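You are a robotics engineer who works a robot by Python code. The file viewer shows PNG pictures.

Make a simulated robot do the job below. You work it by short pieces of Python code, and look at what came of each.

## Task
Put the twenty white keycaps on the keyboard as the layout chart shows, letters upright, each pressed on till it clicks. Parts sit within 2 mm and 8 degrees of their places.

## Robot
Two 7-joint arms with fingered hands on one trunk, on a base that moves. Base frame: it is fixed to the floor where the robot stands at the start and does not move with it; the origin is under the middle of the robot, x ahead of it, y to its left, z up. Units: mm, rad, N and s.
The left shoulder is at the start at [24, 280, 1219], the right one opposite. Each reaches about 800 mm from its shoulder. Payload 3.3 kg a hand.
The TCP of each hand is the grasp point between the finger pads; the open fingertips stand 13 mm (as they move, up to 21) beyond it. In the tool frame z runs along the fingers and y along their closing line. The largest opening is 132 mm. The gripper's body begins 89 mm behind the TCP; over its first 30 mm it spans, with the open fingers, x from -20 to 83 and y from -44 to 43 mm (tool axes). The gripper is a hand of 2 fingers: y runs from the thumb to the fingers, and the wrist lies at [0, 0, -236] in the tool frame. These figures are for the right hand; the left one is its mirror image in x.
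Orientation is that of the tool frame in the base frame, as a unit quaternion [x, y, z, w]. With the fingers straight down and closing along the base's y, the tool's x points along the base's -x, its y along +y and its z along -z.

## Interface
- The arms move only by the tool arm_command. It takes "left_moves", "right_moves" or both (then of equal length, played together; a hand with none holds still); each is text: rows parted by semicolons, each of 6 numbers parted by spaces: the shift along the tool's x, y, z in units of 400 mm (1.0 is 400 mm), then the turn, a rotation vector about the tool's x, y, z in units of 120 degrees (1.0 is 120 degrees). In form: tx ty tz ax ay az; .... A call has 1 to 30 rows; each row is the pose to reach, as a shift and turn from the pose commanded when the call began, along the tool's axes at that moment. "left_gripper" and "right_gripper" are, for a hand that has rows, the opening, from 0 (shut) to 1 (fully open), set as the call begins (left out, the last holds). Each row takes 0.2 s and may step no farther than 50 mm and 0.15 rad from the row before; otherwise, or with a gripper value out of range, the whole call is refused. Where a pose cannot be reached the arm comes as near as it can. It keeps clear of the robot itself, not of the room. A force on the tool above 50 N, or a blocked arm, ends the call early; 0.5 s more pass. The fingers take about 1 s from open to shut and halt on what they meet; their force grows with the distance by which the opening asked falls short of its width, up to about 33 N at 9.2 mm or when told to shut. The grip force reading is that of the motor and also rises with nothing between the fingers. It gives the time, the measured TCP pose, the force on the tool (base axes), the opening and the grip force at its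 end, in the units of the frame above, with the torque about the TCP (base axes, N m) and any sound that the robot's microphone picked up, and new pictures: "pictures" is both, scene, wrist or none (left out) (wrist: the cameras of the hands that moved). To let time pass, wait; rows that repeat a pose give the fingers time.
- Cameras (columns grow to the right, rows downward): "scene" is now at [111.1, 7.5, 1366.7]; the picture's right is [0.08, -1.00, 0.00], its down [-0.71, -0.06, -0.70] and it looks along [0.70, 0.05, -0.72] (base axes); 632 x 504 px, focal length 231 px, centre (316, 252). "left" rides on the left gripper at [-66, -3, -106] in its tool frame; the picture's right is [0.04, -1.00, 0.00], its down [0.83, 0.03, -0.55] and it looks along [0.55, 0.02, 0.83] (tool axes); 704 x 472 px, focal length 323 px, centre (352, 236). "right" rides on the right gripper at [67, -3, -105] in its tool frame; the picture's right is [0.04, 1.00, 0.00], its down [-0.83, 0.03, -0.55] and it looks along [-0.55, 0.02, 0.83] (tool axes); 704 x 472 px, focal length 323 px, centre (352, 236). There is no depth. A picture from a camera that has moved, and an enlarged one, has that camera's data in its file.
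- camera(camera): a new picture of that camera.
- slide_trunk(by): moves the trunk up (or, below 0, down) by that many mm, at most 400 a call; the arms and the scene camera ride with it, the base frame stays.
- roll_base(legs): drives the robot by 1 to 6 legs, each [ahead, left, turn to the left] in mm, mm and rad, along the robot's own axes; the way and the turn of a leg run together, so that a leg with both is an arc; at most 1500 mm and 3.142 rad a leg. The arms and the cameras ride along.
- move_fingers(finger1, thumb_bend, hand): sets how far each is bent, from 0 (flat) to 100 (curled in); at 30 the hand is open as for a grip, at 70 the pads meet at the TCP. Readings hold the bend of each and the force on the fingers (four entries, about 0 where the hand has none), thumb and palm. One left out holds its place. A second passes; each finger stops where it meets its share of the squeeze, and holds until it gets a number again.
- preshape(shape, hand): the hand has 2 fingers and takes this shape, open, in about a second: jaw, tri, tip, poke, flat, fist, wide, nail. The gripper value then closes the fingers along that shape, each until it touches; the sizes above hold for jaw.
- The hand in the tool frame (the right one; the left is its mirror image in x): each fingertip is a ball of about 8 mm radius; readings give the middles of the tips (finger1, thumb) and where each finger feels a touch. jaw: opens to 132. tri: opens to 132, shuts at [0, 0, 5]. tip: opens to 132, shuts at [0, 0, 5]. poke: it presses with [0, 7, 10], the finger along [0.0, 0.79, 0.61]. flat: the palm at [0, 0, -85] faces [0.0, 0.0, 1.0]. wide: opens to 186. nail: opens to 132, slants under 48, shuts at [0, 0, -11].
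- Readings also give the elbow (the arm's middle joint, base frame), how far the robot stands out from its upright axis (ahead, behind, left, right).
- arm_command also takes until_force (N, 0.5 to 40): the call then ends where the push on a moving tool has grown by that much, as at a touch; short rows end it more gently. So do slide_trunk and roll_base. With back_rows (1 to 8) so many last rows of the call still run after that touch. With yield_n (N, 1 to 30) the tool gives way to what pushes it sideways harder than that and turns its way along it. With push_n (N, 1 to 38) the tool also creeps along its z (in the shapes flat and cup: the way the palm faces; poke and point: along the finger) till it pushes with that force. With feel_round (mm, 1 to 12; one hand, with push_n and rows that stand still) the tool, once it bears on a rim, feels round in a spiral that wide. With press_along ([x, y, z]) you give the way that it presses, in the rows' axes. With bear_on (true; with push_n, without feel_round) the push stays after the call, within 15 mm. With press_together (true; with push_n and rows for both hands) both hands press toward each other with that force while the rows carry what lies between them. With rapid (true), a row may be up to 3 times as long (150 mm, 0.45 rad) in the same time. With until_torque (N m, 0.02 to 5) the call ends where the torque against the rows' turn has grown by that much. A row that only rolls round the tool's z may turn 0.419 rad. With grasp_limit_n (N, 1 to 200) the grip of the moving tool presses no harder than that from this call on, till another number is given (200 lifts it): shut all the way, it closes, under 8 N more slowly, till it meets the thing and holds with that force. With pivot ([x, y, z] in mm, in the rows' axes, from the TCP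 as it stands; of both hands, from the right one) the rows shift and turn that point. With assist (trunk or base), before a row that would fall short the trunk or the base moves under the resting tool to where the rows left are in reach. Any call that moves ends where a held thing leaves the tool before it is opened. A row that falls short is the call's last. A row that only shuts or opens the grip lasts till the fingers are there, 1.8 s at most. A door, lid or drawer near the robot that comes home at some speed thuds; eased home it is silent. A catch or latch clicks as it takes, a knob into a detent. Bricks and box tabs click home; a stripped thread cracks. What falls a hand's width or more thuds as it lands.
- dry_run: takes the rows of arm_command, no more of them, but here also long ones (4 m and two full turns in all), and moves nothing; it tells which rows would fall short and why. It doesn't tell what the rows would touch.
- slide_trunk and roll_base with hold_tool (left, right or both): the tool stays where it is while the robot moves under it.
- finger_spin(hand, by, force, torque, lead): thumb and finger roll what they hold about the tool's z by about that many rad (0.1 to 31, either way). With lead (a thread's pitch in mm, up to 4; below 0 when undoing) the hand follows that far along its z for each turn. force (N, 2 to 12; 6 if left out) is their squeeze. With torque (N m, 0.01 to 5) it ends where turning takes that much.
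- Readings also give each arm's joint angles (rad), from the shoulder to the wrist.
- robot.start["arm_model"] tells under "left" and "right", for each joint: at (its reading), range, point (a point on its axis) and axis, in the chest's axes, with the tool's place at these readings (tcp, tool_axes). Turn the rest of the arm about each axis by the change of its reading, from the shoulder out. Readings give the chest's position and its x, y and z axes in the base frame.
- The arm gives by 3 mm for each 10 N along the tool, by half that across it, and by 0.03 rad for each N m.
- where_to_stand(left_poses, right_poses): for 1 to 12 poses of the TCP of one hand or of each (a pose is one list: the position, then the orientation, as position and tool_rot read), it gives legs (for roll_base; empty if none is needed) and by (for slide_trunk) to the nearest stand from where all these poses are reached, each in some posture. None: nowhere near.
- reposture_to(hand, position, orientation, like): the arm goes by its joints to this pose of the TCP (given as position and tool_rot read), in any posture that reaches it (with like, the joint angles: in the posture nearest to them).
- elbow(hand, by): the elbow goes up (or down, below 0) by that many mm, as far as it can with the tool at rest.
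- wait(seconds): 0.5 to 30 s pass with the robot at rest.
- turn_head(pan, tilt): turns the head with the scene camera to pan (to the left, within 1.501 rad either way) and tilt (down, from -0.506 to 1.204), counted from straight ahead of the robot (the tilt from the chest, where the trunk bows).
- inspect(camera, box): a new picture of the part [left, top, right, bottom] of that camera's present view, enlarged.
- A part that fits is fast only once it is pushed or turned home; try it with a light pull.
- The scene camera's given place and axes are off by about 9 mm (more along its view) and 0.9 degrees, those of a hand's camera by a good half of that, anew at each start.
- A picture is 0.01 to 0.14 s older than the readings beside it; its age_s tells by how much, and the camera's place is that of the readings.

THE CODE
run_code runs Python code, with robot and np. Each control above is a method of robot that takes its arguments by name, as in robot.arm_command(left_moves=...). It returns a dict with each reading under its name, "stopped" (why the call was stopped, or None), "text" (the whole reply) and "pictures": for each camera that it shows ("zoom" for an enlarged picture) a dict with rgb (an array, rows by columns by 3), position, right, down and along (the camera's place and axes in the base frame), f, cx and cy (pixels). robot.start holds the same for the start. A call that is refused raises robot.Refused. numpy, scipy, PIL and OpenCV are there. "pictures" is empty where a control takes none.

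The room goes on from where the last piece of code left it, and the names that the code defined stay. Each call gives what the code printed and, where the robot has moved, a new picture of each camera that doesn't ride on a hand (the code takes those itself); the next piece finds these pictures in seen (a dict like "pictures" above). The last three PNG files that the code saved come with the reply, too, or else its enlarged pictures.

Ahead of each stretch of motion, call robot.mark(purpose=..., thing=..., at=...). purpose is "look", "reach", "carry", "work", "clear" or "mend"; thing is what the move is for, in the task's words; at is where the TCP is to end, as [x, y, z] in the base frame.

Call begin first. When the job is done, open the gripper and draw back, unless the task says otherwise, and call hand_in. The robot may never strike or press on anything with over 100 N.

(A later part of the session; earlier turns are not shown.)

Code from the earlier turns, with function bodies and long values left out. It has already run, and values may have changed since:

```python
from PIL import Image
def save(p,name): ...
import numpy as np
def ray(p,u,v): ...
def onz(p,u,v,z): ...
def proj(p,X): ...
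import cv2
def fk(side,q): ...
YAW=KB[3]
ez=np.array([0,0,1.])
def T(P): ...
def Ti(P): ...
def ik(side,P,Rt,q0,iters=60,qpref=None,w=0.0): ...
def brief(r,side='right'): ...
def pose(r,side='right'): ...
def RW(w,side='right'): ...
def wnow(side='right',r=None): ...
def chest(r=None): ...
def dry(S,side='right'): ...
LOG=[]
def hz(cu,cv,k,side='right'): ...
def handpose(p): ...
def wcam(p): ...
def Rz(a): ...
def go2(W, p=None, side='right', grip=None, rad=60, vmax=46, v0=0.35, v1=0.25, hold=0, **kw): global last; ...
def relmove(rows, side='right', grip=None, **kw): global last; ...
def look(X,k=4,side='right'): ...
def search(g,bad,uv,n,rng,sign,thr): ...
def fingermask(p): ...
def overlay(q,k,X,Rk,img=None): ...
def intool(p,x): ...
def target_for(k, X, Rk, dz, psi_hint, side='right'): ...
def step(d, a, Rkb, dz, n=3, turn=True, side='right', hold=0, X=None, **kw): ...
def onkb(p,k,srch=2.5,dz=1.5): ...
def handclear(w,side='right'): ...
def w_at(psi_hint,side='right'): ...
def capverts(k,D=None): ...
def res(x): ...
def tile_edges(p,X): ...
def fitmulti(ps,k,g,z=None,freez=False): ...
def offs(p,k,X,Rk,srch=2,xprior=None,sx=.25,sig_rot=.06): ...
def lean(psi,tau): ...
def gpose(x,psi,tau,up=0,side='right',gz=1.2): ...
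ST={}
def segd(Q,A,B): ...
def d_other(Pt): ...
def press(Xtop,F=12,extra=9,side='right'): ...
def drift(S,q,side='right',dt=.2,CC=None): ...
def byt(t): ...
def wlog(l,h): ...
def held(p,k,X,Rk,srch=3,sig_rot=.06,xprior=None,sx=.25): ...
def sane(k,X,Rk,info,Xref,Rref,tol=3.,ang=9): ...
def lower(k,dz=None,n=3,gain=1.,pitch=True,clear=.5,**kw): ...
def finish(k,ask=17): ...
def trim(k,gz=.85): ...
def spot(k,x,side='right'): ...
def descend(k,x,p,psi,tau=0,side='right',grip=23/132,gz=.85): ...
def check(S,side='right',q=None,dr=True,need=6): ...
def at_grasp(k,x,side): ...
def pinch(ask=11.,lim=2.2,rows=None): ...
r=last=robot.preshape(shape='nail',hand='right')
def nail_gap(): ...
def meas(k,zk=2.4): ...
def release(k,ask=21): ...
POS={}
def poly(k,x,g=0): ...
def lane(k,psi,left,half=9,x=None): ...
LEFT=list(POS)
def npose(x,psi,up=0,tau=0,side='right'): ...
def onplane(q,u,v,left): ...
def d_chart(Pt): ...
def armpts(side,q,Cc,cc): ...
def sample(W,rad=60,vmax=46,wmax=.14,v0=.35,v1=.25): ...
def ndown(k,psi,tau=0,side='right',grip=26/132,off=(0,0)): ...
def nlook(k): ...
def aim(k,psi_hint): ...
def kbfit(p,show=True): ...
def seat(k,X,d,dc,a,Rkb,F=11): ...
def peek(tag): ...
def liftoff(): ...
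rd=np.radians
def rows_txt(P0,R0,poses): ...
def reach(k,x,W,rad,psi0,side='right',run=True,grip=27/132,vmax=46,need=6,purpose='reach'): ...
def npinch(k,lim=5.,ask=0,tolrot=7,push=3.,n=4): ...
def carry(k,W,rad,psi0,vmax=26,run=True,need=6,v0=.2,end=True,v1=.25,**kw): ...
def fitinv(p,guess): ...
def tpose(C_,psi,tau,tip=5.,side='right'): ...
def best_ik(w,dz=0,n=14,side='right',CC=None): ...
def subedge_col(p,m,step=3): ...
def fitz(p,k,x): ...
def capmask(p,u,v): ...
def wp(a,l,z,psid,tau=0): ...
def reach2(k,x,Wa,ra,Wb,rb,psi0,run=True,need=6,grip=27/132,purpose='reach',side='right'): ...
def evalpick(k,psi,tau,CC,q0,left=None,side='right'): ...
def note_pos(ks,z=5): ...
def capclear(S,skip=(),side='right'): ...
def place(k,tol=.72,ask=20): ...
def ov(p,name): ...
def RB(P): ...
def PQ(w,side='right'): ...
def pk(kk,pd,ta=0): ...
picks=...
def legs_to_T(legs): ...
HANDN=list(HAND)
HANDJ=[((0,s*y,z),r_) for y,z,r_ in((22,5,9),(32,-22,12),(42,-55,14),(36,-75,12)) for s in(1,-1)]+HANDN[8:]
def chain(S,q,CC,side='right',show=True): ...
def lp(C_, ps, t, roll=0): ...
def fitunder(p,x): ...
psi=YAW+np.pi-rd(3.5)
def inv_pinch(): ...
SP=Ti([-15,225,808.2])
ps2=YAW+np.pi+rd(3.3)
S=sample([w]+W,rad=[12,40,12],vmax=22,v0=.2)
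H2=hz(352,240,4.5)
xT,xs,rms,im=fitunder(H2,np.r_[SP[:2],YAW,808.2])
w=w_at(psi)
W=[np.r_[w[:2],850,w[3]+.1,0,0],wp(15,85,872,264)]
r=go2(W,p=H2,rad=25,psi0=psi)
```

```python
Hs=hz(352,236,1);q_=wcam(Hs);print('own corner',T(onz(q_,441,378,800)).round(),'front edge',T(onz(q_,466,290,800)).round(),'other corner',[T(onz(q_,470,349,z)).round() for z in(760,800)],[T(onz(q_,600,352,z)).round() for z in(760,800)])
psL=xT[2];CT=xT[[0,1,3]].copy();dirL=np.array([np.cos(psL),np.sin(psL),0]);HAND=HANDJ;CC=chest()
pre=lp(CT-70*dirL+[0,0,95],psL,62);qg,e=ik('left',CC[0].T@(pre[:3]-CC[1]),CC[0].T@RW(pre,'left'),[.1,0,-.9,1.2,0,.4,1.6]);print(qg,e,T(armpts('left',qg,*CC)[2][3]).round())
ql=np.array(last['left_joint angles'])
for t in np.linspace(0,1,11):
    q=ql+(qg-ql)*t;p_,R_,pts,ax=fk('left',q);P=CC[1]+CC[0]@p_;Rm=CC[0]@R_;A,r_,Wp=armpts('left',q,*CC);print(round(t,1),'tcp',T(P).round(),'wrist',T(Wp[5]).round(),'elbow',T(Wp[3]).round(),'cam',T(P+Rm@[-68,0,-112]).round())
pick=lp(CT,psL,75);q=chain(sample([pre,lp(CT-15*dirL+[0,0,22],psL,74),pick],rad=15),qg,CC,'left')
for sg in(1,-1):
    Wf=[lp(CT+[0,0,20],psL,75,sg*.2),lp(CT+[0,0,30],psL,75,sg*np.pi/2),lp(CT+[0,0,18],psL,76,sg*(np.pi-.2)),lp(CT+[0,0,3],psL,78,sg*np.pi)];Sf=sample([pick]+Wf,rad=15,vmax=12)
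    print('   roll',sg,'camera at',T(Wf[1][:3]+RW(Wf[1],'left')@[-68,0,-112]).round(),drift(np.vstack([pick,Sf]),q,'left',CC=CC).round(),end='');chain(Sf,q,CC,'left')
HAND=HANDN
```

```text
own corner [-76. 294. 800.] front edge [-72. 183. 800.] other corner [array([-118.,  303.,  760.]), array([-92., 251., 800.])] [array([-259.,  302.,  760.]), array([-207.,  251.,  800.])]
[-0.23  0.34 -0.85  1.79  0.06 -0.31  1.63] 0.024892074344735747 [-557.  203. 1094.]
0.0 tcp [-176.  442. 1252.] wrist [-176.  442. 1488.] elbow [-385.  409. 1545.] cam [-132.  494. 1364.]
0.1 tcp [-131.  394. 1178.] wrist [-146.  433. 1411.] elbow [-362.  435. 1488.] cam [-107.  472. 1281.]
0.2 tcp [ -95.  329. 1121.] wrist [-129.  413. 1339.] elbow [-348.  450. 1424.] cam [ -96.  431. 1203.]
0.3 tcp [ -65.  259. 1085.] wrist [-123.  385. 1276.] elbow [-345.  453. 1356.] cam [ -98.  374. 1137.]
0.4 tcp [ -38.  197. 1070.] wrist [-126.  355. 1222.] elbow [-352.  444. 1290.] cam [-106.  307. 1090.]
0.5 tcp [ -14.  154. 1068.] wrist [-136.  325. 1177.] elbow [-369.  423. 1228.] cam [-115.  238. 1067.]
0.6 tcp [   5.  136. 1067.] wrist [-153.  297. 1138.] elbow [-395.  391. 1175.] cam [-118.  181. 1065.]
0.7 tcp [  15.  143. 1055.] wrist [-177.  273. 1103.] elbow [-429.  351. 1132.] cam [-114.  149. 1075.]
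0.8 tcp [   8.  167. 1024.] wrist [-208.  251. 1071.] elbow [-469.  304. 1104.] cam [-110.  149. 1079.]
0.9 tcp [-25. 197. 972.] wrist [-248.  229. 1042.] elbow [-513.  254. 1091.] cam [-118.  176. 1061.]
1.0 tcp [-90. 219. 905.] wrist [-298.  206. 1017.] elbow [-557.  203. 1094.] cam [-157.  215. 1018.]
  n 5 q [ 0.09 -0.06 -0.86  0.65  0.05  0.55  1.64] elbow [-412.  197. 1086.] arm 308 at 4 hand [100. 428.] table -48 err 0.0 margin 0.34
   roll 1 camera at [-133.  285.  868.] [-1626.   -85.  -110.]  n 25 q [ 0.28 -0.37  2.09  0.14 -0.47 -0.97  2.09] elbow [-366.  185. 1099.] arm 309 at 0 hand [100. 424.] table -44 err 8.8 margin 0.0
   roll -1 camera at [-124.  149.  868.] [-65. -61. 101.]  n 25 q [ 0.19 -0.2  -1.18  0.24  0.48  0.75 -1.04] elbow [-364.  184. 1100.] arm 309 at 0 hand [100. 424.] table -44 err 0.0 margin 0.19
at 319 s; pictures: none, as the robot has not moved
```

```python
def standCC(a,l,h,dz):
    Cc,cc=chest();bx,by,bh=last['robot x, y, heading'];Rd=Rz(rd(h)+YAW-bh);return Rd@Cc,Ti([a,l,0])+Rd@(cc-[bx,by,0])+[0,0,dz]
for h in(70,80):
  for dz in(0,-30):
    CC=standCC(-272,-5,h,dz);out=[]
    for kk,w_ in picks.items():
        q=np.array([.9,.7,-1.5,.8,-.9,0,np.clip(1.-(w_[3]-rd(170))+rd(h-50)*.5,-2.9,2.9)]);q,e=ik('right',CC[0].T@(w_[:3]-CC[1]),CC[0].T@RW(w_),q);A,r_,Wp=armpts('right',q,*CC)
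        out.append('%s e%.0f q4 %.2f clr %.0f'%(kk,e,q[3],(d_chart(A)-r_).min()))
    print(h,dz,' | '.join(out))
HAND=HANDJ;CC=chest()
for P_,pd,t in(([-130,290,930],25,55),([-120,330,960],35,55),([-150,300,900],25,60)):
    pre=lp(Ti(P_),YAW+rd(pd),t);qg,e=ik('left',CC[0].T@(pre[:3]-CC[1]),CC[0].T@RW(pre,'left'),[.1,0,-.9,1.2,0,.4,1.6]);print(qg,round(e,1),T(armpts('left',qg,*CC)[2][3]).round())
    print('  ',[T(CC[1]+CC[0]@fk('left',ql+(qg-ql)*t)[0]).round().astype(int).tolist() for t in np.linspace(0,1,9)])
wl=wnow('left');S=sample([wl,lp(Ti([-110,290,980]),psL+rd(20),42),lp(CT-15*dirL+[0,0,25],psL,74)],rad=80);print(len(S),dry(S,'left')['text'].split('\n')[0]);HAND=HANDN
```

```text
70 0 C e0 q4 1.18 clr 53 | ENTER e0 q4 1.06 clr 49 | E e0 q4 0.95 clr 41 | L e0 q4 0.76 clr 57 | A e0 q4 0.66 clr 44 | H e19 q4 0.30 clr 37 | D e0 q4 0.26 clr 9
70 -30 C e0 q4 1.32 clr 55 | ENTER e0 q4 1.21 clr 50 | E e0 q4 1.11 clr 43 | L e0 q4 0.95 clr 61 | A e0 q4 0.87 clr 48 | H e0 q4 0.25 clr 24 | D e0 q4 0.47 clr 35
80 0 C e0 q4 1.29 clr 51 | ENTER e0 q4 1.25 clr 47 | E e0 q4 1.20 clr 40 | L e0 q4 1.05 clr 62 | A e0 q4 1.02 clr 46 | H e0 q4 0.61 clr 53 | D e0 q4 0.79 clr 40
80 -30 C e0 q4 1.42 clr 53 | ENTER e0 q4 1.39 clr 48 | E e0 q4 1.34 clr 41 | L e0 q4 1.20 clr 64 | A e0 q4 1.18 clr 47 | H e0 q4 0.84 clr 60 | D e0 q4 0.98 clr 42
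[-0.41  0.23 -0.7   2.03  0.35 -0.58  1.46] 0.0 [-567.  146. 1100.]
   [[-176, 442, 1252], [-111, 364, 1156], [-61, 256, 1101], [-21, 159, 1098], [15, 109, 1127], [42, 124, 1147], [40, 185, 1121], [-14, 254, 1040], [-134, 288, 933]]
[-0.39  0.06 -0.66  2.07  0.54 -0.66  1.27] 0.0 [-526.  119. 1094.]
   [[-176, 442, 1252], [-101, 355, 1157], [-44, 233, 1112], [0, 126, 1129], [40, 81, 1184], [70, 117, 1222], [69, 207, 1196], [9, 296, 1097], [-123, 328, 963]]
[-0.42  0.32 -0.69  1.88  0.31 -0.3   1.6 ] 0.0 [-588.  163. 1107.]
   [[-176, 442, 1252], [-114, 365, 1159], [-67, 264, 1105], [-28, 177, 1095], [6, 133, 1111], [30, 146, 1116], [25, 200, 1082], [-32, 262, 1003], [-154, 298, 902]]
15 left hand would fall short: row 9, 10, 11, 12, 13, 14, 15 (row 9: joint 3 at its end (1 is at the shoulder); short by 7.0 mm and 0.017 rad; another posture of the arm reaches the last pose; with assist the robot looks for a place from which the rows are in reach)
at 319 s; pictures: scene
```

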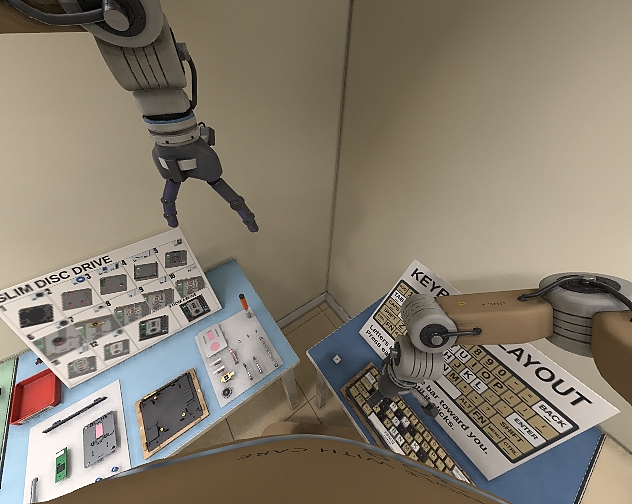

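```python
HAND=HANDJ;pi=np.pi
Wl=[lp(Ti([-105,290,1010]),psL+rd(10),40,rd(95)),lp(CT-25*dirL+[0,0,55],psL,71,rd(172)),lp(CT-8*dirL+[0,0,22],psL,75,pi)]
S=sample([wl]+Wl,rad=[90,20]);q=chain(S,ql,CC,'left');print(dry(S,'left')['text'].split('\n')[0])
print([T(w_[:3]+RW(w_,'left')@[-68,0,-112]).round().astype(int).tolist() for w_ in S[::3]])
for dz in(0,-30):
    C2=(CC[0],CC[1]+[0,0,dz]);pick=lp(CT,psL,75,pi);q2=chain(sample([Wl[-1],pick]),q,C2,'left')
    Wf=[lp(CT+[0,0,18],psL,75,pi+.2),lp(CT+[0,0,30],psL,75,1.5*pi),lp(CT+[0,0,18],psL,76,2*pi-.2),lp(CT+[0,0,3],psL,78,2*pi)];Sf=sample([pick]+Wf,rad=15,vmax=12)
    print(drift(np.vstack([pick,Sf]),q2,'left',CC=C2).round());chain(Sf,q2,C2,'left')
print(dry(np.vstack([S[1::2],pick,Sf[2::3],Sf[-1]]),'left')['text'].split('\n')[0]);HAND=HANDN
```

```text
n 22 q [ 0.32  0.04 -1.94  0.68  0.89  0.09 -0.56] elbow [-404.  241. 1092.] arm 321 at 21 hand [111. 436.] table 29 err 0.0 margin 0.04
every row is in reach
[[-133, 493, 1354], [-155, 451, 1288], [-180, 397, 1200], [-198, 349, 1105], [-204, 310, 1014], [-197, 272, 929], [-177, 231, 849], [-154, 215, 795]]
  n 2 q [ 0.21 -0.18 -1.49  0.25  0.69  0.55 -0.75] elbow [-369.  183. 1098.] arm 308 at 1 hand [100. 428.] table 7 err 0.0 margin 0.21
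[  54. -152.   30.]
  n 25 q [ 0.19 -0.2  -1.18  0.25  0.48  0.75  2.1 ] elbow [-365.  185. 1099.] arm 309 at 0 hand [100. 424.] table -52 err 7.4 margin 0.0
  n 2 q [ 0.35  0.05 -1.97  0.75  0.88  0.04 -0.57] elbow [-402.  251. 1065.] arm 308 at 1 hand [100. 428.] table 7 err 0.0 margin 0.45
[-59.   7.  25.]
  n 25 q [ 0.06  0.05 -1.01  0.9   0.2   0.45  1.77] elbow [-442.  206. 1052.] arm 309 at 0 hand [100. 424.] table -52 err 0.0 margin 0.45
left hand would fall short: row 12 (row 12: the arm would meet the robot's body; short by 8.0 mm and 0.0 rad; another posture of the arm reaches the last pose; with assist the robot looks for a place from which the rows are in reach)
at 319 s; pictures: scene
```

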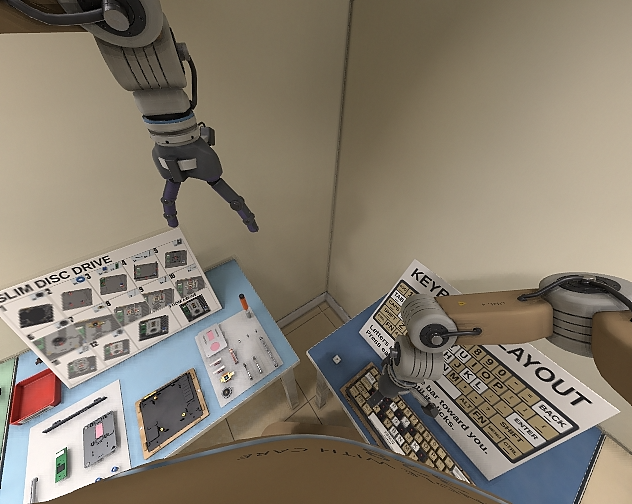

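```python
robot.mark(purpose='mend',thing='keycap T',at=[float(v) for v in CT])
last=robot.slide_trunk(by=-30);LOG.append(last);print(last['stopped'],T(last['right_position']),T(last['left_position']),last['chest position'])
HAND=HANDJ;CC=chest();wl=wnow('left');ql=np.array(last['left_joint angles'])
Wl=[lp(Ti([-105,290,1000]),psL+rd(10),40,rd(95)),lp(CT-25*dirL+[0,0,55],psL,71,rd(172)),lp(CT-8*dirL+[0,0,22],psL,75,pi)];pick=lp(CT,psL,75,pi)
Wf=[lp(CT+[0,0,18],psL,75,pi+.2),lp(CT+[0,0,30],psL,75,1.5*pi),lp(CT+[0,0,18],psL,76,2*pi-.2),lp(CT+[0,0,3],psL,78,2*pi)];Sf=sample([pick]+Wf,rad=15,vmax=12)
S=sample([wl]+Wl,rad=[90,20]);q=chain(S,ql,CC,'left');t_=dry(np.vstack([S[1::2],pick,Sf[2::3],Sf[-1]]),'left')['text'].split('\n')[0];print(t_);HAND=HANDN
assert t_.startswith('every')
r=go2(Wl,side='left',grip=32/132,rad=[90,20],psi0=wl[3],grasp_limit_n=15);print(r['left_fingertips'])
save(hz(352,236,1),'a.png');Hs=look(CT+[0,0,8],4);save(Hs,'b.png');save(robot.camera(camera='left')['pictures']['left'],'c.png')
```

```text
None [ 16.01  86.15 842.6 ] [-174.93  445.61 1219.7 ] [253.3, 122.1, 1341.9]
  n 22 q [ 0.41  0.15 -2.    1.    0.9  -0.07 -0.66] elbow [-417.  281. 1070.] arm 321 at 21 hand [111. 436.] table 29 err 0.0 margin 0.04
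every row is in reach
t 325.7 stop None pos [512.5 319.6 831. ] T [-26.97 220.16 831.  ] F [0.2, -0.3, -0.2] open 31.7 grip 0.0
    ["left joints allow a turn about the tool's z of: [2.618, -5.061]"]
    n 22 err [ 1.42 -3.51 -0.42] [-0.39 -0.23  0.13] q [ 0.39  0.17 -1.95  1.04  0.87 -0.05 -0.72] elbow [-419.62  280.86 1068.9 ]
[[0.0, 23.7, 5.2], [-0.5, -23.6, 5.2]]
at 326 s; pictures: scene, a.png, b.png, c.png
```

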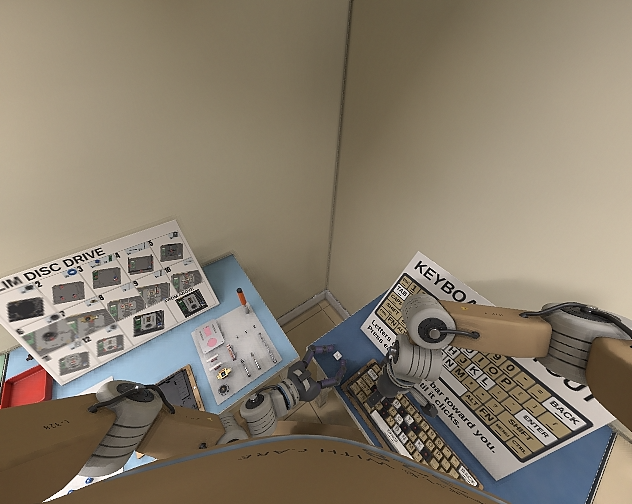

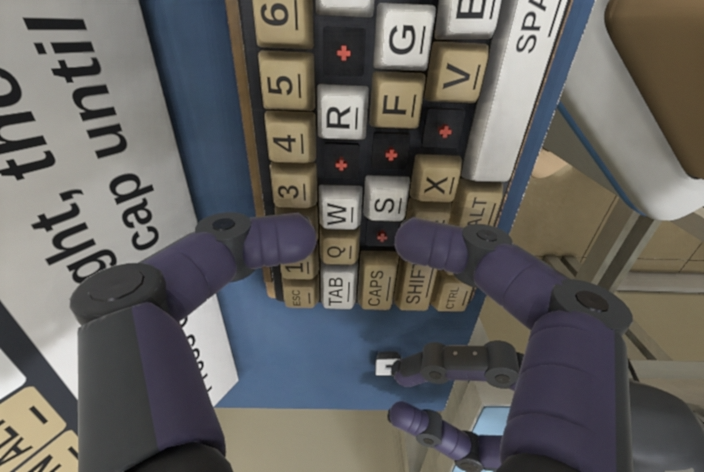

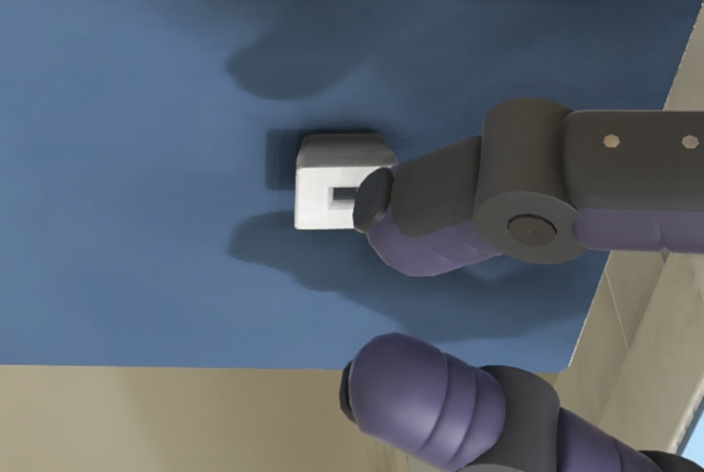

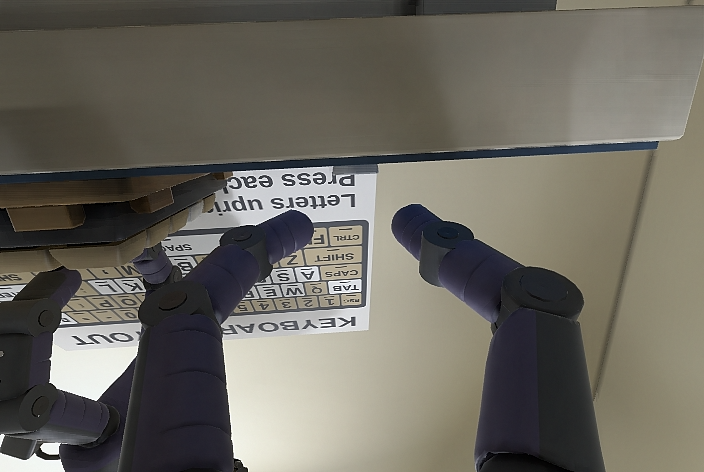

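```python
pl=robot.camera(camera='left')['pictures']['left'];Pl,Rl=pose(last,'left')
def intool_px(p,u,v,xt):
    o,d=ray(p,u,v);o=Rl.T@(o-Pl);d=Rl.T@d;return o+d*(xt-o[0])/d[0]
for u,v in((178,290),(545,285),(240,235),(446,232),(139,305),(584,300)):print((u,v),intool_px(pl,u,v,-11.5).round(1))
q_=wcam(Hs);im=np.ascontiguousarray(np.asarray(Hs['rgb']).astype(np.uint8))
for t in last['left_fingertips']:
    P=Pl+Rl@np.array(t);u,v=proj(q_,P);rr=8*q_['f']/((P-q_['position'])@q_['along']);cv2.circle(im,(int(u),int(v)),int(rr),(255,255,0),1)
Image.fromarray(im).save('a.png')
Z=hz(470,325,4);save(Z,'b.png');ST['Z']=Z
```

```text
(178, 290) [-11.5  42.3 -46.3]
(545, 285) [-11.5 -47.9 -48.4]
(240, 235) [-11.5  33.7 -21.6]
(446, 232) [-11.5 -30.2 -23.8]
(139, 305) [-11.5  49.6 -51.1]
(584, 300) [-11.5 -54.1 -53.6]
at 326 s; pictures: a.png, b.png
```

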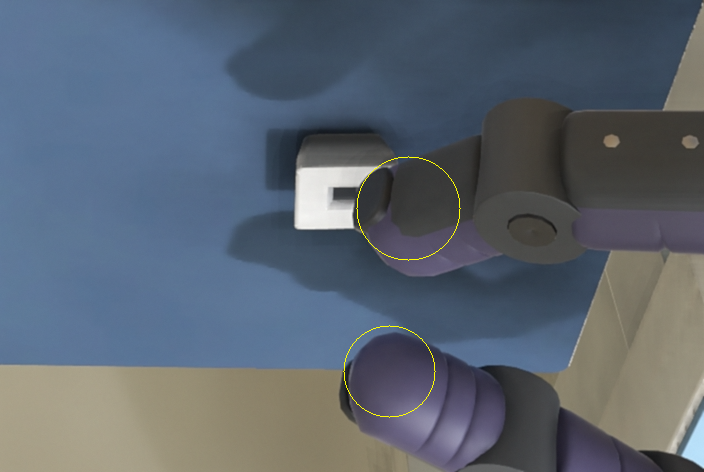

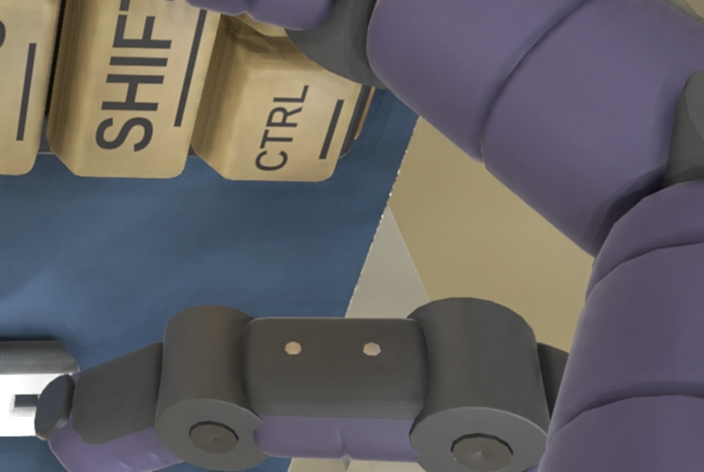

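```python
def left_down(CT,psL,roll):
    r=go2([lp(CT+[0,0,10],psL,75,roll),lp(CT-[0,0,3],psL,75,roll)],side='left',grip=29/132,rad=5,vmax=4.5,v0=1,v1=.5,psi0=psL+roll,until_force=1.5);print(r['left_fingertips'],r.get('left_touch'),r['left_finger forces']);return left_look(CT)
def left_look(CT,name='a.png'):
    Pl,Rl=pose(last,'left');Hs=look(CT,5);q_=wcam(Hs);im=np.ascontiguousarray(np.asarray(Hs['rgb']).astype(np.uint8));tp=[Pl+Rl@np.array(t) for t in last['left_fingertips']]
    for P in tp:
        u,v=proj(q_,P);rr=8*q_['f']/((P-q_['position'])@q_['along']);cv2.circle(im,(int(u),int(v)),int(rr),(255,255,0),1)
    Image.fromarray(im).save(name);print('  tips',[T(P).round(1) for P in tp],'middle - cap',(T(np.mean(tp,0))-T(CT)).round(1));return Hs
Hs=left_down(CT,psL,pi);save(robot.inspect(camera='left',box=[235,130,470,287])['pictures']['zoom'],'b.png')
```

```text
t 327.9 stop stopped in row 7 (left hand): the force on the tool changed by as much as was asked; the commanded pose now lies on the row's line, as far along as the tool got pos [518.5 324.6 808.9] T [-21.5  225.73 808.9 ] F [-0.6, 0.4, 0.1] open 29.4 grip 0.1
    ["left joints allow a turn about the tool's z of: [2.793, -5.061]", "stopped in row 7 (left hand): the force on the tool changed by as much as was asked; the commanded pose now lies on the row's line, as far along as the tool got"]
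    n 7 err [-0.58  1.76  2.48] [ 0.47  0.57 -0.32] q [ 0.33  0.07 -1.89  0.78  0.86  0.08 -0.63] elbow [-405.02  251.36 1063.6 ]
[[0.4, 23.0, 4.7], [0.1, -23.4, 5.2]] [None, [-6.7, -22.0, 7.1]] [0.3, 0.1, 0.1, 0.0, 1.0, 0.0]
  tips [array([-15.2, 203.1, 808.1]), array([-18.2, 249.4, 807.7])] middle - cap [-0.7  1.9 -0.2]
at 328 s; pictures: scene, a.png, b.png
```

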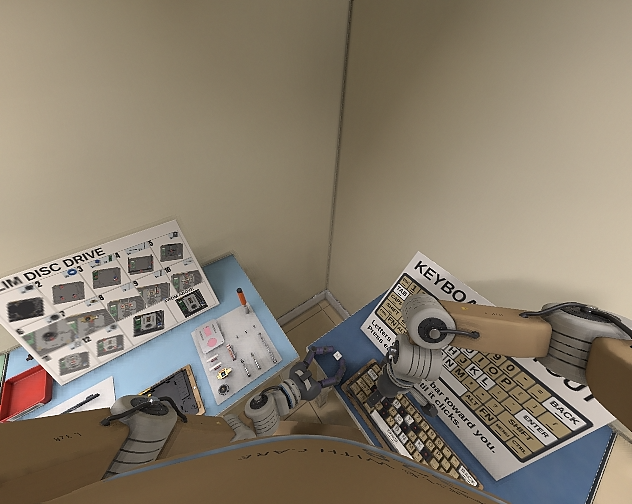

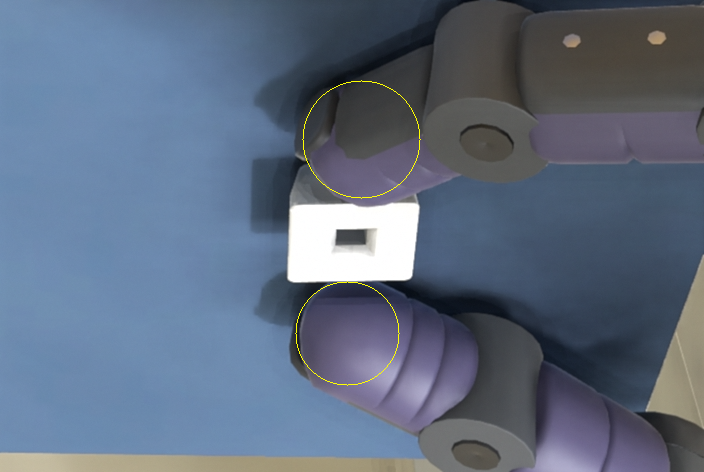

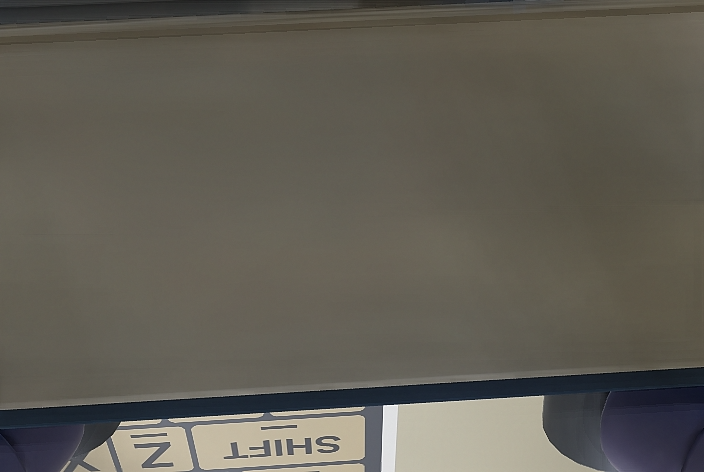

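```python
def left_pinch(CT):
    r=relmove([[0,0,0]]*4,side='left',grip=0,grasp_limit_n=3.);print(r['left_fingertips'],r.get('left_touch'),r['left_finger forces']);left_look(CT,'a.png')
    f=r['left_finger forces'];assert min(f[0],f[4])>1.2 and r['left_opening']>12
    n=pose(last,'left')[1].T@ez;r=relmove([n*z for z in(.5,1.3,2.6,4.5,7)],side='left');print(r['left_fingertips'],r.get('left_touch'),r['left_finger forces']);left_look(CT+[0,0,7],'b.png')
left_pinch(CT)
```

```text
t 329.1 stop None pos [518.4 324.6 808.9] T [-21.6  225.72 808.9 ] F [0.6, 0.9, 0.4] open 10.6 grip 2.9
    ["left joints allow a turn about the tool's z of: [2.793, -5.061]"]
[[0.6, 16.0, 6.3], [-0.3, -15.4, 4.9]] [[-0.1, 10.5, 5.8], [-2.3, -9.0, 6.0]] [4.3, 0.0, 0.1, 0.0, 5.1, 0.1]
  tips [array([-14.2, 210.2, 807.9]), array([-18. , 241.4, 807.4])] middle - cap [-0.2  1.5 -0.5]
Traceback (most recent call last):
  File "code179", line 5, in <module>
    left_pinch(CT)
    ~~~~~~~~~~^^^^
  File "code179", line 3, in left_pinch
    f=r['left_finger forces'];assert min(f[0],f[4])>1.2 and r['left_opening']>12
                                     ^^^^^^^^^^^^^^^^^^^^^^^^^^^^^^^^^^^^^^^^^^^
AssertionError
at 329 s; pictures: scene, a.png
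```

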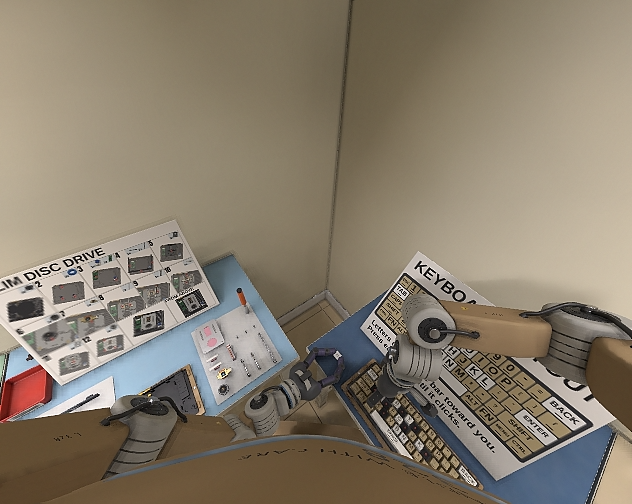

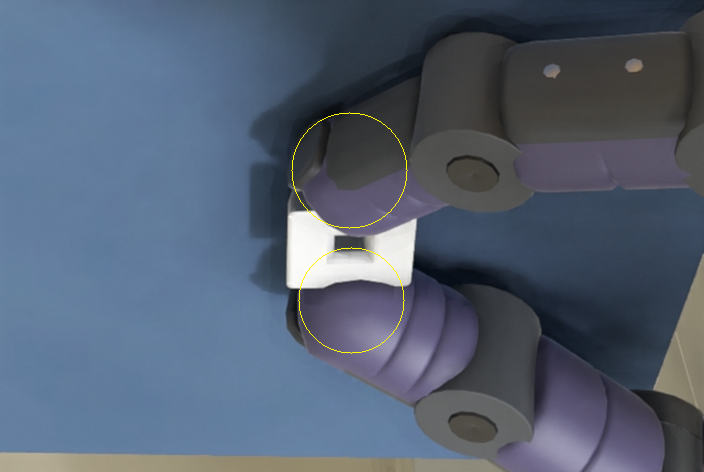

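```python
def left_lift(CT):
    n=pose(last,'left')[1].T@ez;r=relmove([n*z for z in(.5,1.3,2.6,4.5,7)],side='left');print(r['left_fingertips'],r.get('left_touch'),r['left_finger forces']);left_look(CT+[0,0,7],'b.png')
left_lift(CT)
```

```text
t 330.6 stop None pos [517.3 325.3 815.9] T [-22.76 226.3  815.9 ] F [-0.7, -0.5, -0.3] open 9.3 grip 2.9
    ["left joints allow a turn about the tool's z of: [2.793, -5.061]"]
[[0.6, 16.0, 6.3], [-0.8, -13.9, 4.9]] [[-0.1, 9.8, 6.7], [0.8, -8.2, 4.8]] [4.2, 0.0, 0.1, 0.0, 4.3, 0.0]
  tips [array([-15.3, 210.8, 814.9]), array([-19.3, 240.5, 813.9])] middle - cap [-1.4  1.3 -0.8]
at 331 s; pictures: scene, b.png
```

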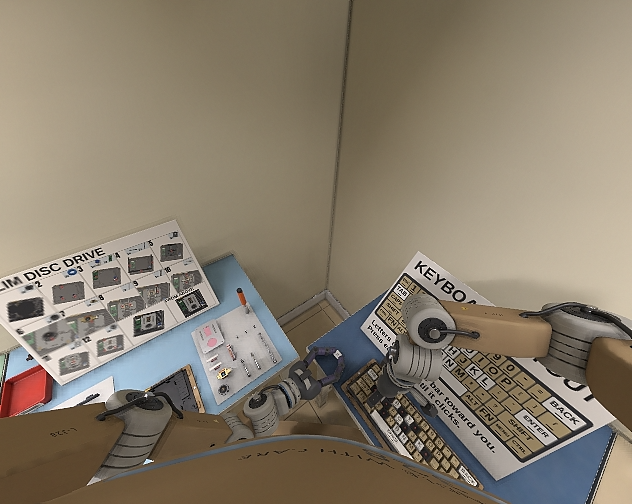

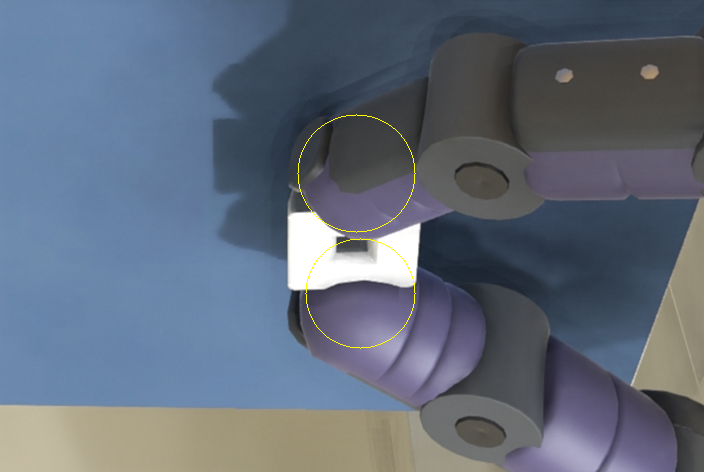

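```python
FJ=[((0,s*y,z),r_) for y,z,r_ in((15,5,8.5),(27,-23,12.5),(40,-48,15),(30,-75,13)) for s in(1,-1)]
def tabclear(S,side='left'):
    best=99
    for w_ in S:
        for c_,r_ in FJ+HANDN[8:]:
            P=T(w_[:3]+RW(w_,side)@(np.array(c_)*[1 if side=='right' else -1,1,1]));d=np.hypot(max(0,-76-P[0]),max(0,P[2]-800))-r_
            d2=np.linalg.norm([max(0,abs(P[0])-64),max(0,P[1]-162),max(0,P[2]-812)])-r_;d3=np.linalg.norm([max(0,abs(P[0])-56),max(0,P[1]-152),max(0,P[2]-834)])-r_
            best=min(best,d,d2,d3)
    return round(best,1)
def left_flip(CT,psL,r0,sg,run=True):
    ph=np.linspace(0,pi,13)[1:];Wf=[lp(CT+[0,0,7+44*np.sin(a)**.9 if a<pi-1e-6 else 6],psL,75+2*a/pi,r0+sg*a) for a in ph];w_=w_at(psL+r0,'left');S=sample([w_]+Wf,rad=3,vmax=9,v0=.3)
    print(len(S),'clear',tabclear(S),drift(np.vstack([w_,S]),last['left_joint angles'],'left'));t_=dry(S,'left')['text'].split('\n')[0];print(t_)
    if not run:return
    assert t_.startswith('every') and tabclear(S)>2 and len(S)<=30
    r=go2(Wf,side='left',rad=3,vmax=9,v0=.3,psi0=psL+r0,grasp_limit_n=2.2);print(r['left_fingertips'],r.get('left_touch'),r['left_finger forces']);left_look(CT+[0,0,7],'b.png')
left_flip(CT,psL,pi,1,run=False)
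```

```text
25 clear 5.6 [-61.86  16.77  28.15]
every row is in reach
at 331 s; pictures: scene
```

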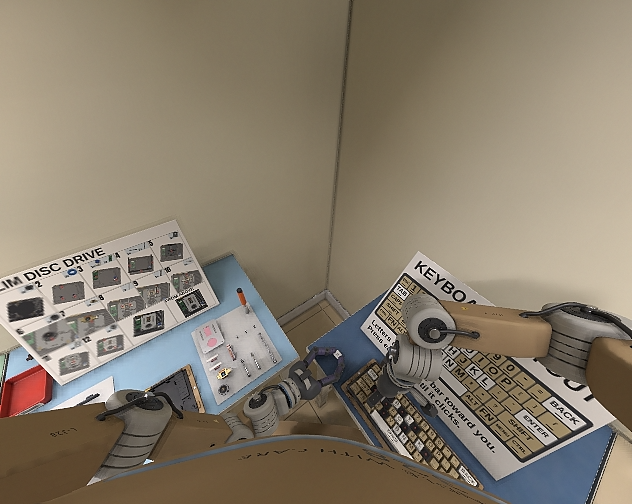

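```python
left_flip(CT,psL,pi,1);save(robot.inspect(camera='left',box=[264,150,440,268])['pictures']['zoom'],'a.png')
```

```text
25 clear 5.6 [-61.86  16.77  28.15]
every row is in reach
t 335.8 stop None pos [518.7 322.  813.8] T [-21.04 223.16 813.8 ] F [-0.9, 0.2, -0.4] open 12.0 grip 2.4
    ["left joints allow a turn about the tool's z of: [5.934, -1.92]"]
    n 25 err [-0.34 -0.84 -1.45] [ 0.02 -0.43  0.33] q [ 0.02  0.07 -0.94  0.99  0.12  0.39  1.7 ] elbow [-452.93  202.58 1048.2 ]
[[0.6, 16.0, 6.3], [-0.3, -14.7, 5.0]] [[0.0, 10.4, 5.2], [-0.4, -8.4, 5.1]] [3.7, 0.1, 0.1, 0.1, 3.8, 0.0]
  tips [array([-16. , 239.5, 811.7]), array([-15.2, 208.8, 813. ])] middle - cap [ 0.3 -0.2 -2.8]
at 336 s; pictures: scene, b.png, a.png
```

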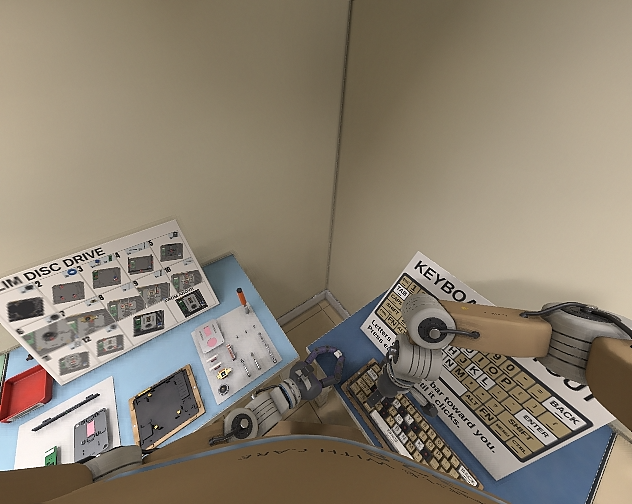

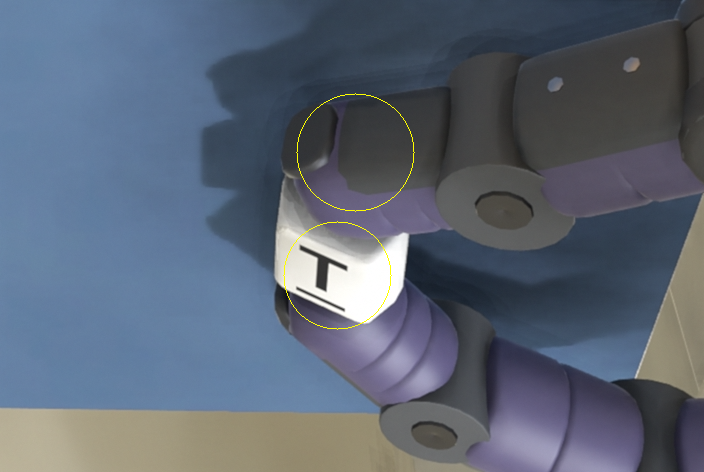

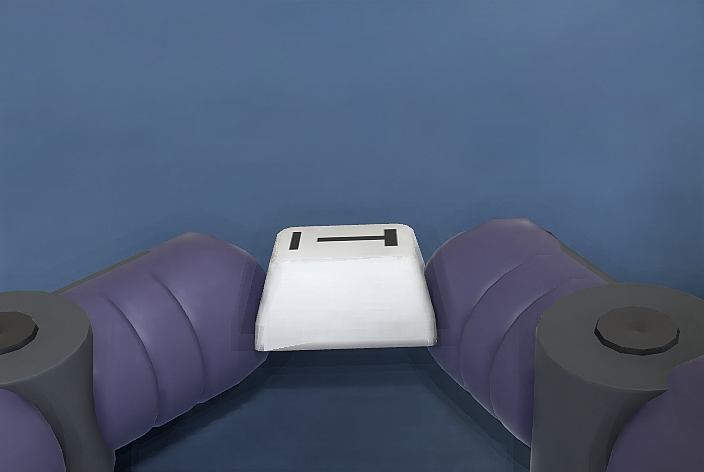

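```python
def left_release(CT):
    n=pose(last,'left')[1].T@ez;r=relmove([-n*z for z in(2,4,6,7.5)],side='left',until_force=1.5);print(r.get('left_touch'),r['left_finger forces'])
    robot.mark(purpose='clear',thing='keycap '+ST['k'],at=[float(v) for v in CT-120*dirL+[0,0,40]])
    r=relmove([[0,0,0],n*.8],side='left',grip=31/132);print(r['left_fingertips'],r.get('left_touch'));left_look(CT,'b.png');save(robot.inspect(camera='left',box=[264,150,440,268])['pictures']['zoom'],'a.png')
ST['k']='T';left_release(CT)
```

```text
t 337.6 stop stopped in row 4 (left hand): the force on the tool changed by as much as was asked; the commanded pose now lies on the row's line, as far along as the tool got pos [519.2 323.1 808.3] T [-20.65 224.3  808.3 ] F [0.9, 0.3, 1.7] open 12.0 grip 2.4
    ["left joints allow a turn about the tool's z of: [6.109, -1.92]", "stopped in row 4 (left hand): the force on the tool changed by as much as was asked; the commanded pose now lies on the row's line, as far along as the tool got"]
[[0.8, 10.2, 6.7], [2.3, -9.9, 5.5]] [4.4, 0.0, 0.1, 0.0, 5.1, 0.0]
t 339.1 stop None pos [518.7 322.9 809.5] T [-21.13 224.05 809.5 ] F [-0.2, -0.3, -0.3] open 34.0 grip 1.8
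    ["left joints allow a turn about the tool's z of: [5.934, -1.92]"]
[[-0.3, 22.9, 4.5], [0.4, -23.4, 3.9]] None
  tips [array([-18.1, 247.2, 808.7]), array([-16. , 200.9, 808.3])] middle - cap [-1.1 -0.3  0.4]
at 339 s; pictures: scene, b.png, a.png
```

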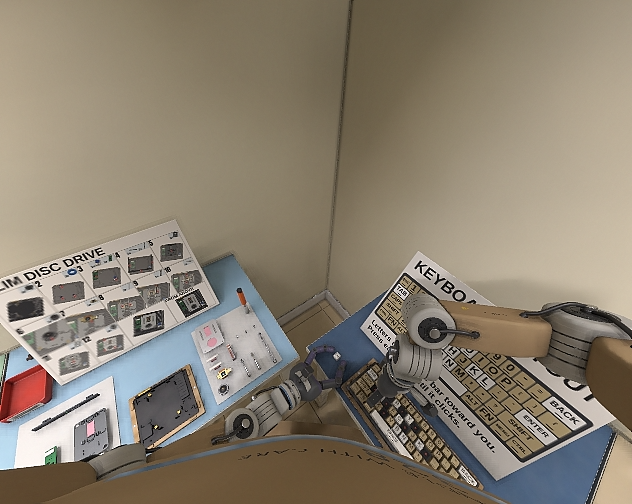

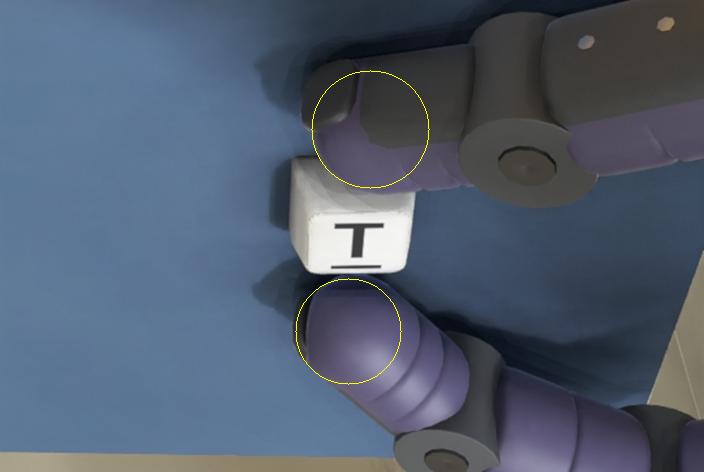

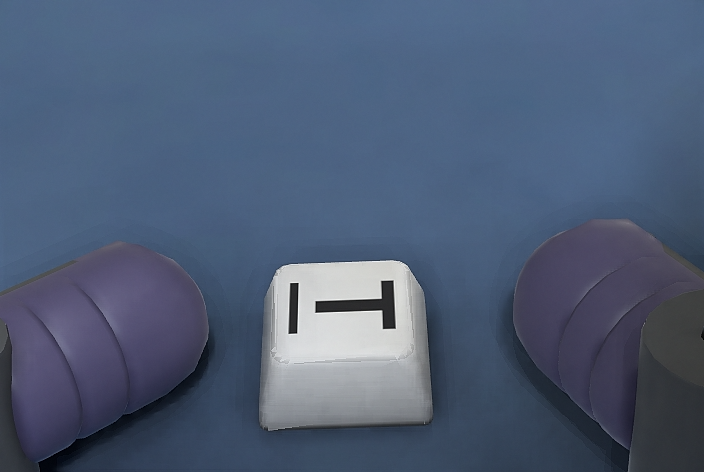

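```python
def go_both(Sr,Sl,p=None,rgrip=None,lgrip=None,**kw):
    global last
    n=max(len(Sr),len(Sl));Sr=np.vstack([Sr]+[Sr[-1:]]*(n-len(Sr)));Sl=np.vstack([Sl]+[Sl[-1:]]*(n-len(Sl)));assert n<=30
    P0,R0=handpose(p) if p is not None else pose(last,'right');P1,R1=pose(last,'left')
    a=dict(right_moves=rows_txt(P0,R0,[(w_[:3],RW(w_)) for w_ in Sr]),left_moves=rows_txt(P1,R1,[(w_[:3],RW(w_,'left')) for w_ in Sl]))
    t_=robot.dry_run(**a)['text'].split('\n')[0];print(t_);assert t_.startswith('every')
    if rgrip is not None:a['right_gripper']=float(rgrip)
    if lgrip is not None:a['left_gripper']=float(lgrip)
    r=robot.arm_command(**a,**kw);last=r;LOG.append(r);brief(r,'right');print('  left at',T(r['left_position']),r['left_joint angles']);assert not r['stopped'];return r
def handgap(Sr,Sl):
    n=max(len(Sr),len(Sl));g=[]
    for i in range(n):
        a,b=Sr[min(i,len(Sr)-1)],Sl[min(i,len(Sl)-1)];A=np.array([a[:3]+RW(a)@np.array(c_) for c_,_ in HANDN]);B=np.array([b[:3]+RW(b,'left')@(np.array(c_)*[-1,1,1]) for c_,_ in HANDJ])
        g.append((np.linalg.norm(A[:,None]-B[None],axis=2)-np.array([r_ for _,r_ in HANDN])[:,None]-np.array([r_ for _,r_ in HANDJ])[None]).min())
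    return np.round(g)
k='T';x=np.r_[Ti([-17,224,0])[:2],psL-pi,808.2];POS[k]=x;LEFT.append(k);psi=x[2]+2.5*pi;print(np.degrees(psi))
wl=w_at(psL+2*pi,'left');LW=lp(CT-125*dirL+[0,0,40],psL,73,2*pi);Sl=sample([wl,lp(CT-12*dirL+[0,0,20],psL,76,2*pi),LW],rad=15,vmax=35)
w=w_at(rd(264));Sr=np.vstack([[w]*2,sample([w,np.r_[Ti([-14,195,850]),psi,0,0],npose(x,psi,28)],rad=20,vmax=35)]);print(handgap(Sr,Sl));check(Sr,dr=False)
assert ST['ok'] and handgap(Sr,Sl).min()>20
robot.mark(purpose='reach',thing='keycap T',at=[float(x[0]),float(x[1]),798.])
go_both(Sr,Sl,p=hz(0,0,1),rgrip=27/132);x=spot(k,x)
```

```text
268.0825751700327
[84. 88. 88. 81. 70. 65. 61. 57. 56.]
rows 9 hand to chart 50 at 0 to wall 339 | sim q [ 1.04 -0.11 -1.64  0.96 -1.25 -0.42  0.27] elbow [  71.18   55.75 1195.62] arm clear 75 max err 0.0
every row is in reach
t 341.9 stop None pos [522.7 321.9 825.5] T [-17.05 223.45 825.5 ] F [0.0, 0.0, -0.1] open 27.3 grip 0.0
    ["left joints allow a turn about the tool's z of: [5.236, -1.92]", "right joints allow a turn about the tool's z of: [3.316, -2.269]"]
  left at [-145.12  213.72  847.7 ] [-0.288, 0.442, -0.925, 1.571, 0.178, 0.223, 1.682]
  cap [523.81 323.07  -3.18 808.04] -182.1 z by size 807.7 rms 0.32
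at 342 s; pictures: scene, c.png
```

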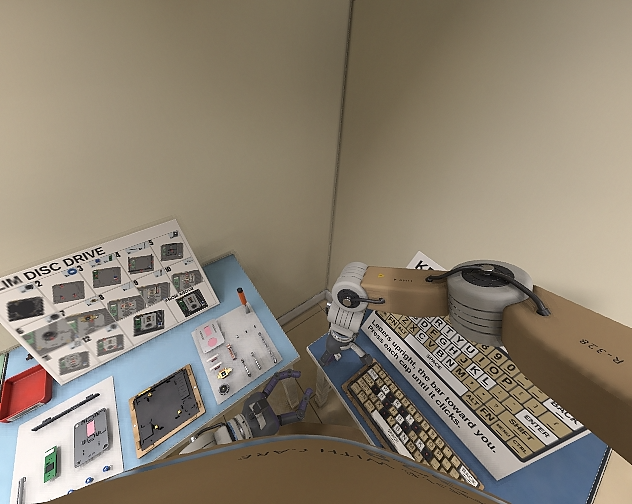

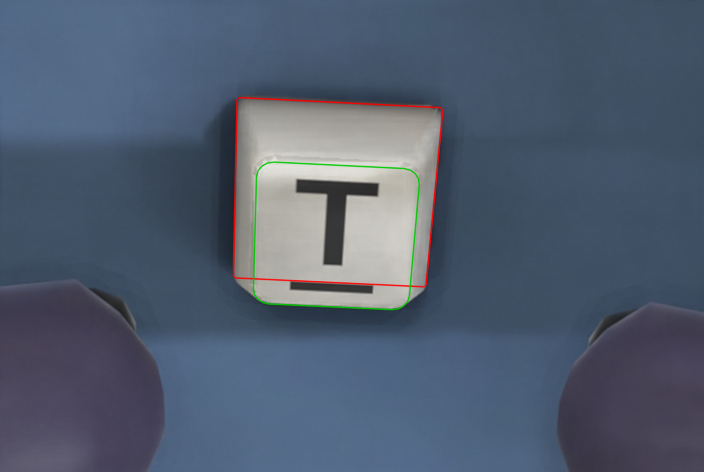

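```python
X=ndown(k,psi,0,grip=25/132)
npinch(k,lim=3.2,push=2.5);liftoff()
wt=aim(k,rd(354));w=w_at(psi);print(T(wt[:3]),np.degrees(wt[3:]))
Wc=[np.r_[Ti([-16,218,822]),w[3]+.12,0,0],wp(-10,180,843,290),np.r_[wt[:2],845,wt[3:]],wt]
carry(k,Wc,[15,20,8],psi,vmax=14,v0=.25)
```

```text
t 343.2 stop None pos [523.9 322.1 796.8] T [-15.88 223.77 796.8 ] F [0.4, -0.6, 3.9] open 25.3 grip 0.0
    ["right joints allow a turn about the tool's z of: [3.665, -1.745]"]
    n 5 err [ 0.09 -0.97 -0.5 ] [-0.14  0.24  0.08] q [ 1.1  -0.15 -1.93  0.94 -1.07 -0.22  0.36] elbow [  67.33   65.33 1201.2 ]
  cap in tool [ -0.5    0.76 -11.44] yaw -89.9 rms 0.36 z by size 808.5 tips [[0.1, 21.3, -10.9], [0.1, -21.7, -12.6]] [2.1, 0.1, 0.0, 0.0, 1.0, 0.0]
t 344.4 stop None pos [524.3 322.5 796.5] T [-15.52 224.21 796.5 ] F [0.6, 0.1, 1.0] open 13.6 grip 3.2
    ["right joints allow a turn about the tool's z of: [3.665, -1.745]"]
  tips [[0.2, 13.6, -10.9], [0.0, -16.0, -12.2]] [[0.2, 8.1, -6.1], [-0.6, -10.6, -6.7]] [2.5, 0.0, 0.0, 0.0, 2.9, 0.0]
  in hand [ -0.99  -0.61 -10.69] [ 0.13 -0.92 -0.11] (150, 105, 0.22, [0.11, 0.43], 1.0)
t 346.1 stop None pos [523.3 323.1 802. ] T [-16.57 224.71 802.  ] F [0.4, 0.1, 0.3] open 12.8 grip 3.4
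    ["right joints allow a turn about the tool's z of: [3.491, -1.92]"]
  lifted tips [[-0.1, 14.2, -11.6], [-0.1, -15.6, -11.3]] [[-0.2, 8.3, -7.6], [0.3, -8.5, -7.1]] [2.2, 0.0, 0.1, 0.1, 2.2, 0.0] 
   in hand [  0.4   -0.37 -12.19] d [ 1.39  0.24 -1.51] [0.16 1.4  0.08] (150, 110, 0.12, [-0.03, 0.6], 1.0)
[ 21.18  27.71 837.12] [354.58  -0.29   0.69]
rows 19 hand to chart 55 at 18 to wall 312 | sim q [ 1.3   0.36 -2.25  2.01 -0.93 -0.53 -0.72] elbow [ 191.87  -20.74 1249.75] arm clear 123 max err 0.0
    every row is in reach
    swing [-10.33 -50.51  35.32]
t 350.7 stop None pos [543.2 123.  835.6] T [ 23.05  27.56 835.6 ] F [-0.9, -0.3, 0.1] open 12.8 grip 3.1
    ["right joints allow a turn about the tool's z of: [3.84, -2.269]"]
    n 19 err [ 1.85 -0.33 -1.52] [-0.08 -0.11  0.36] q [ 1.26  0.4  -2.19  2.01 -0.98 -0.55 -0.74] elbow [ 197.45  -28.34 1238.  ]
  tips [[-0.1, 14.2, -11.6], [-0.1, -15.6, -11.3]] [[0.6, 8.8, -6.2], [-0.1, -8.8, -7.3]] [2.1, 0.0, 0.1, 0.0, 2.1, 0.0]
  kb feats 14 shift [ 0.09 -0.97  0.37] [ 0.01  0.01 -0.05] res 0.08
  in hand [  0.15  -0.37 -11.61] creep 0.19 [ 0.09 -0.4   0.08] (150, 110, 0.18, [-0.02, -0.06], 1.0) 
  from seat (right, back, up) [ 1.07  0.9  14.25] turn [-0.7  -0.11 -0.21]
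at 351 s; pictures: scene, a.png, b.png
```

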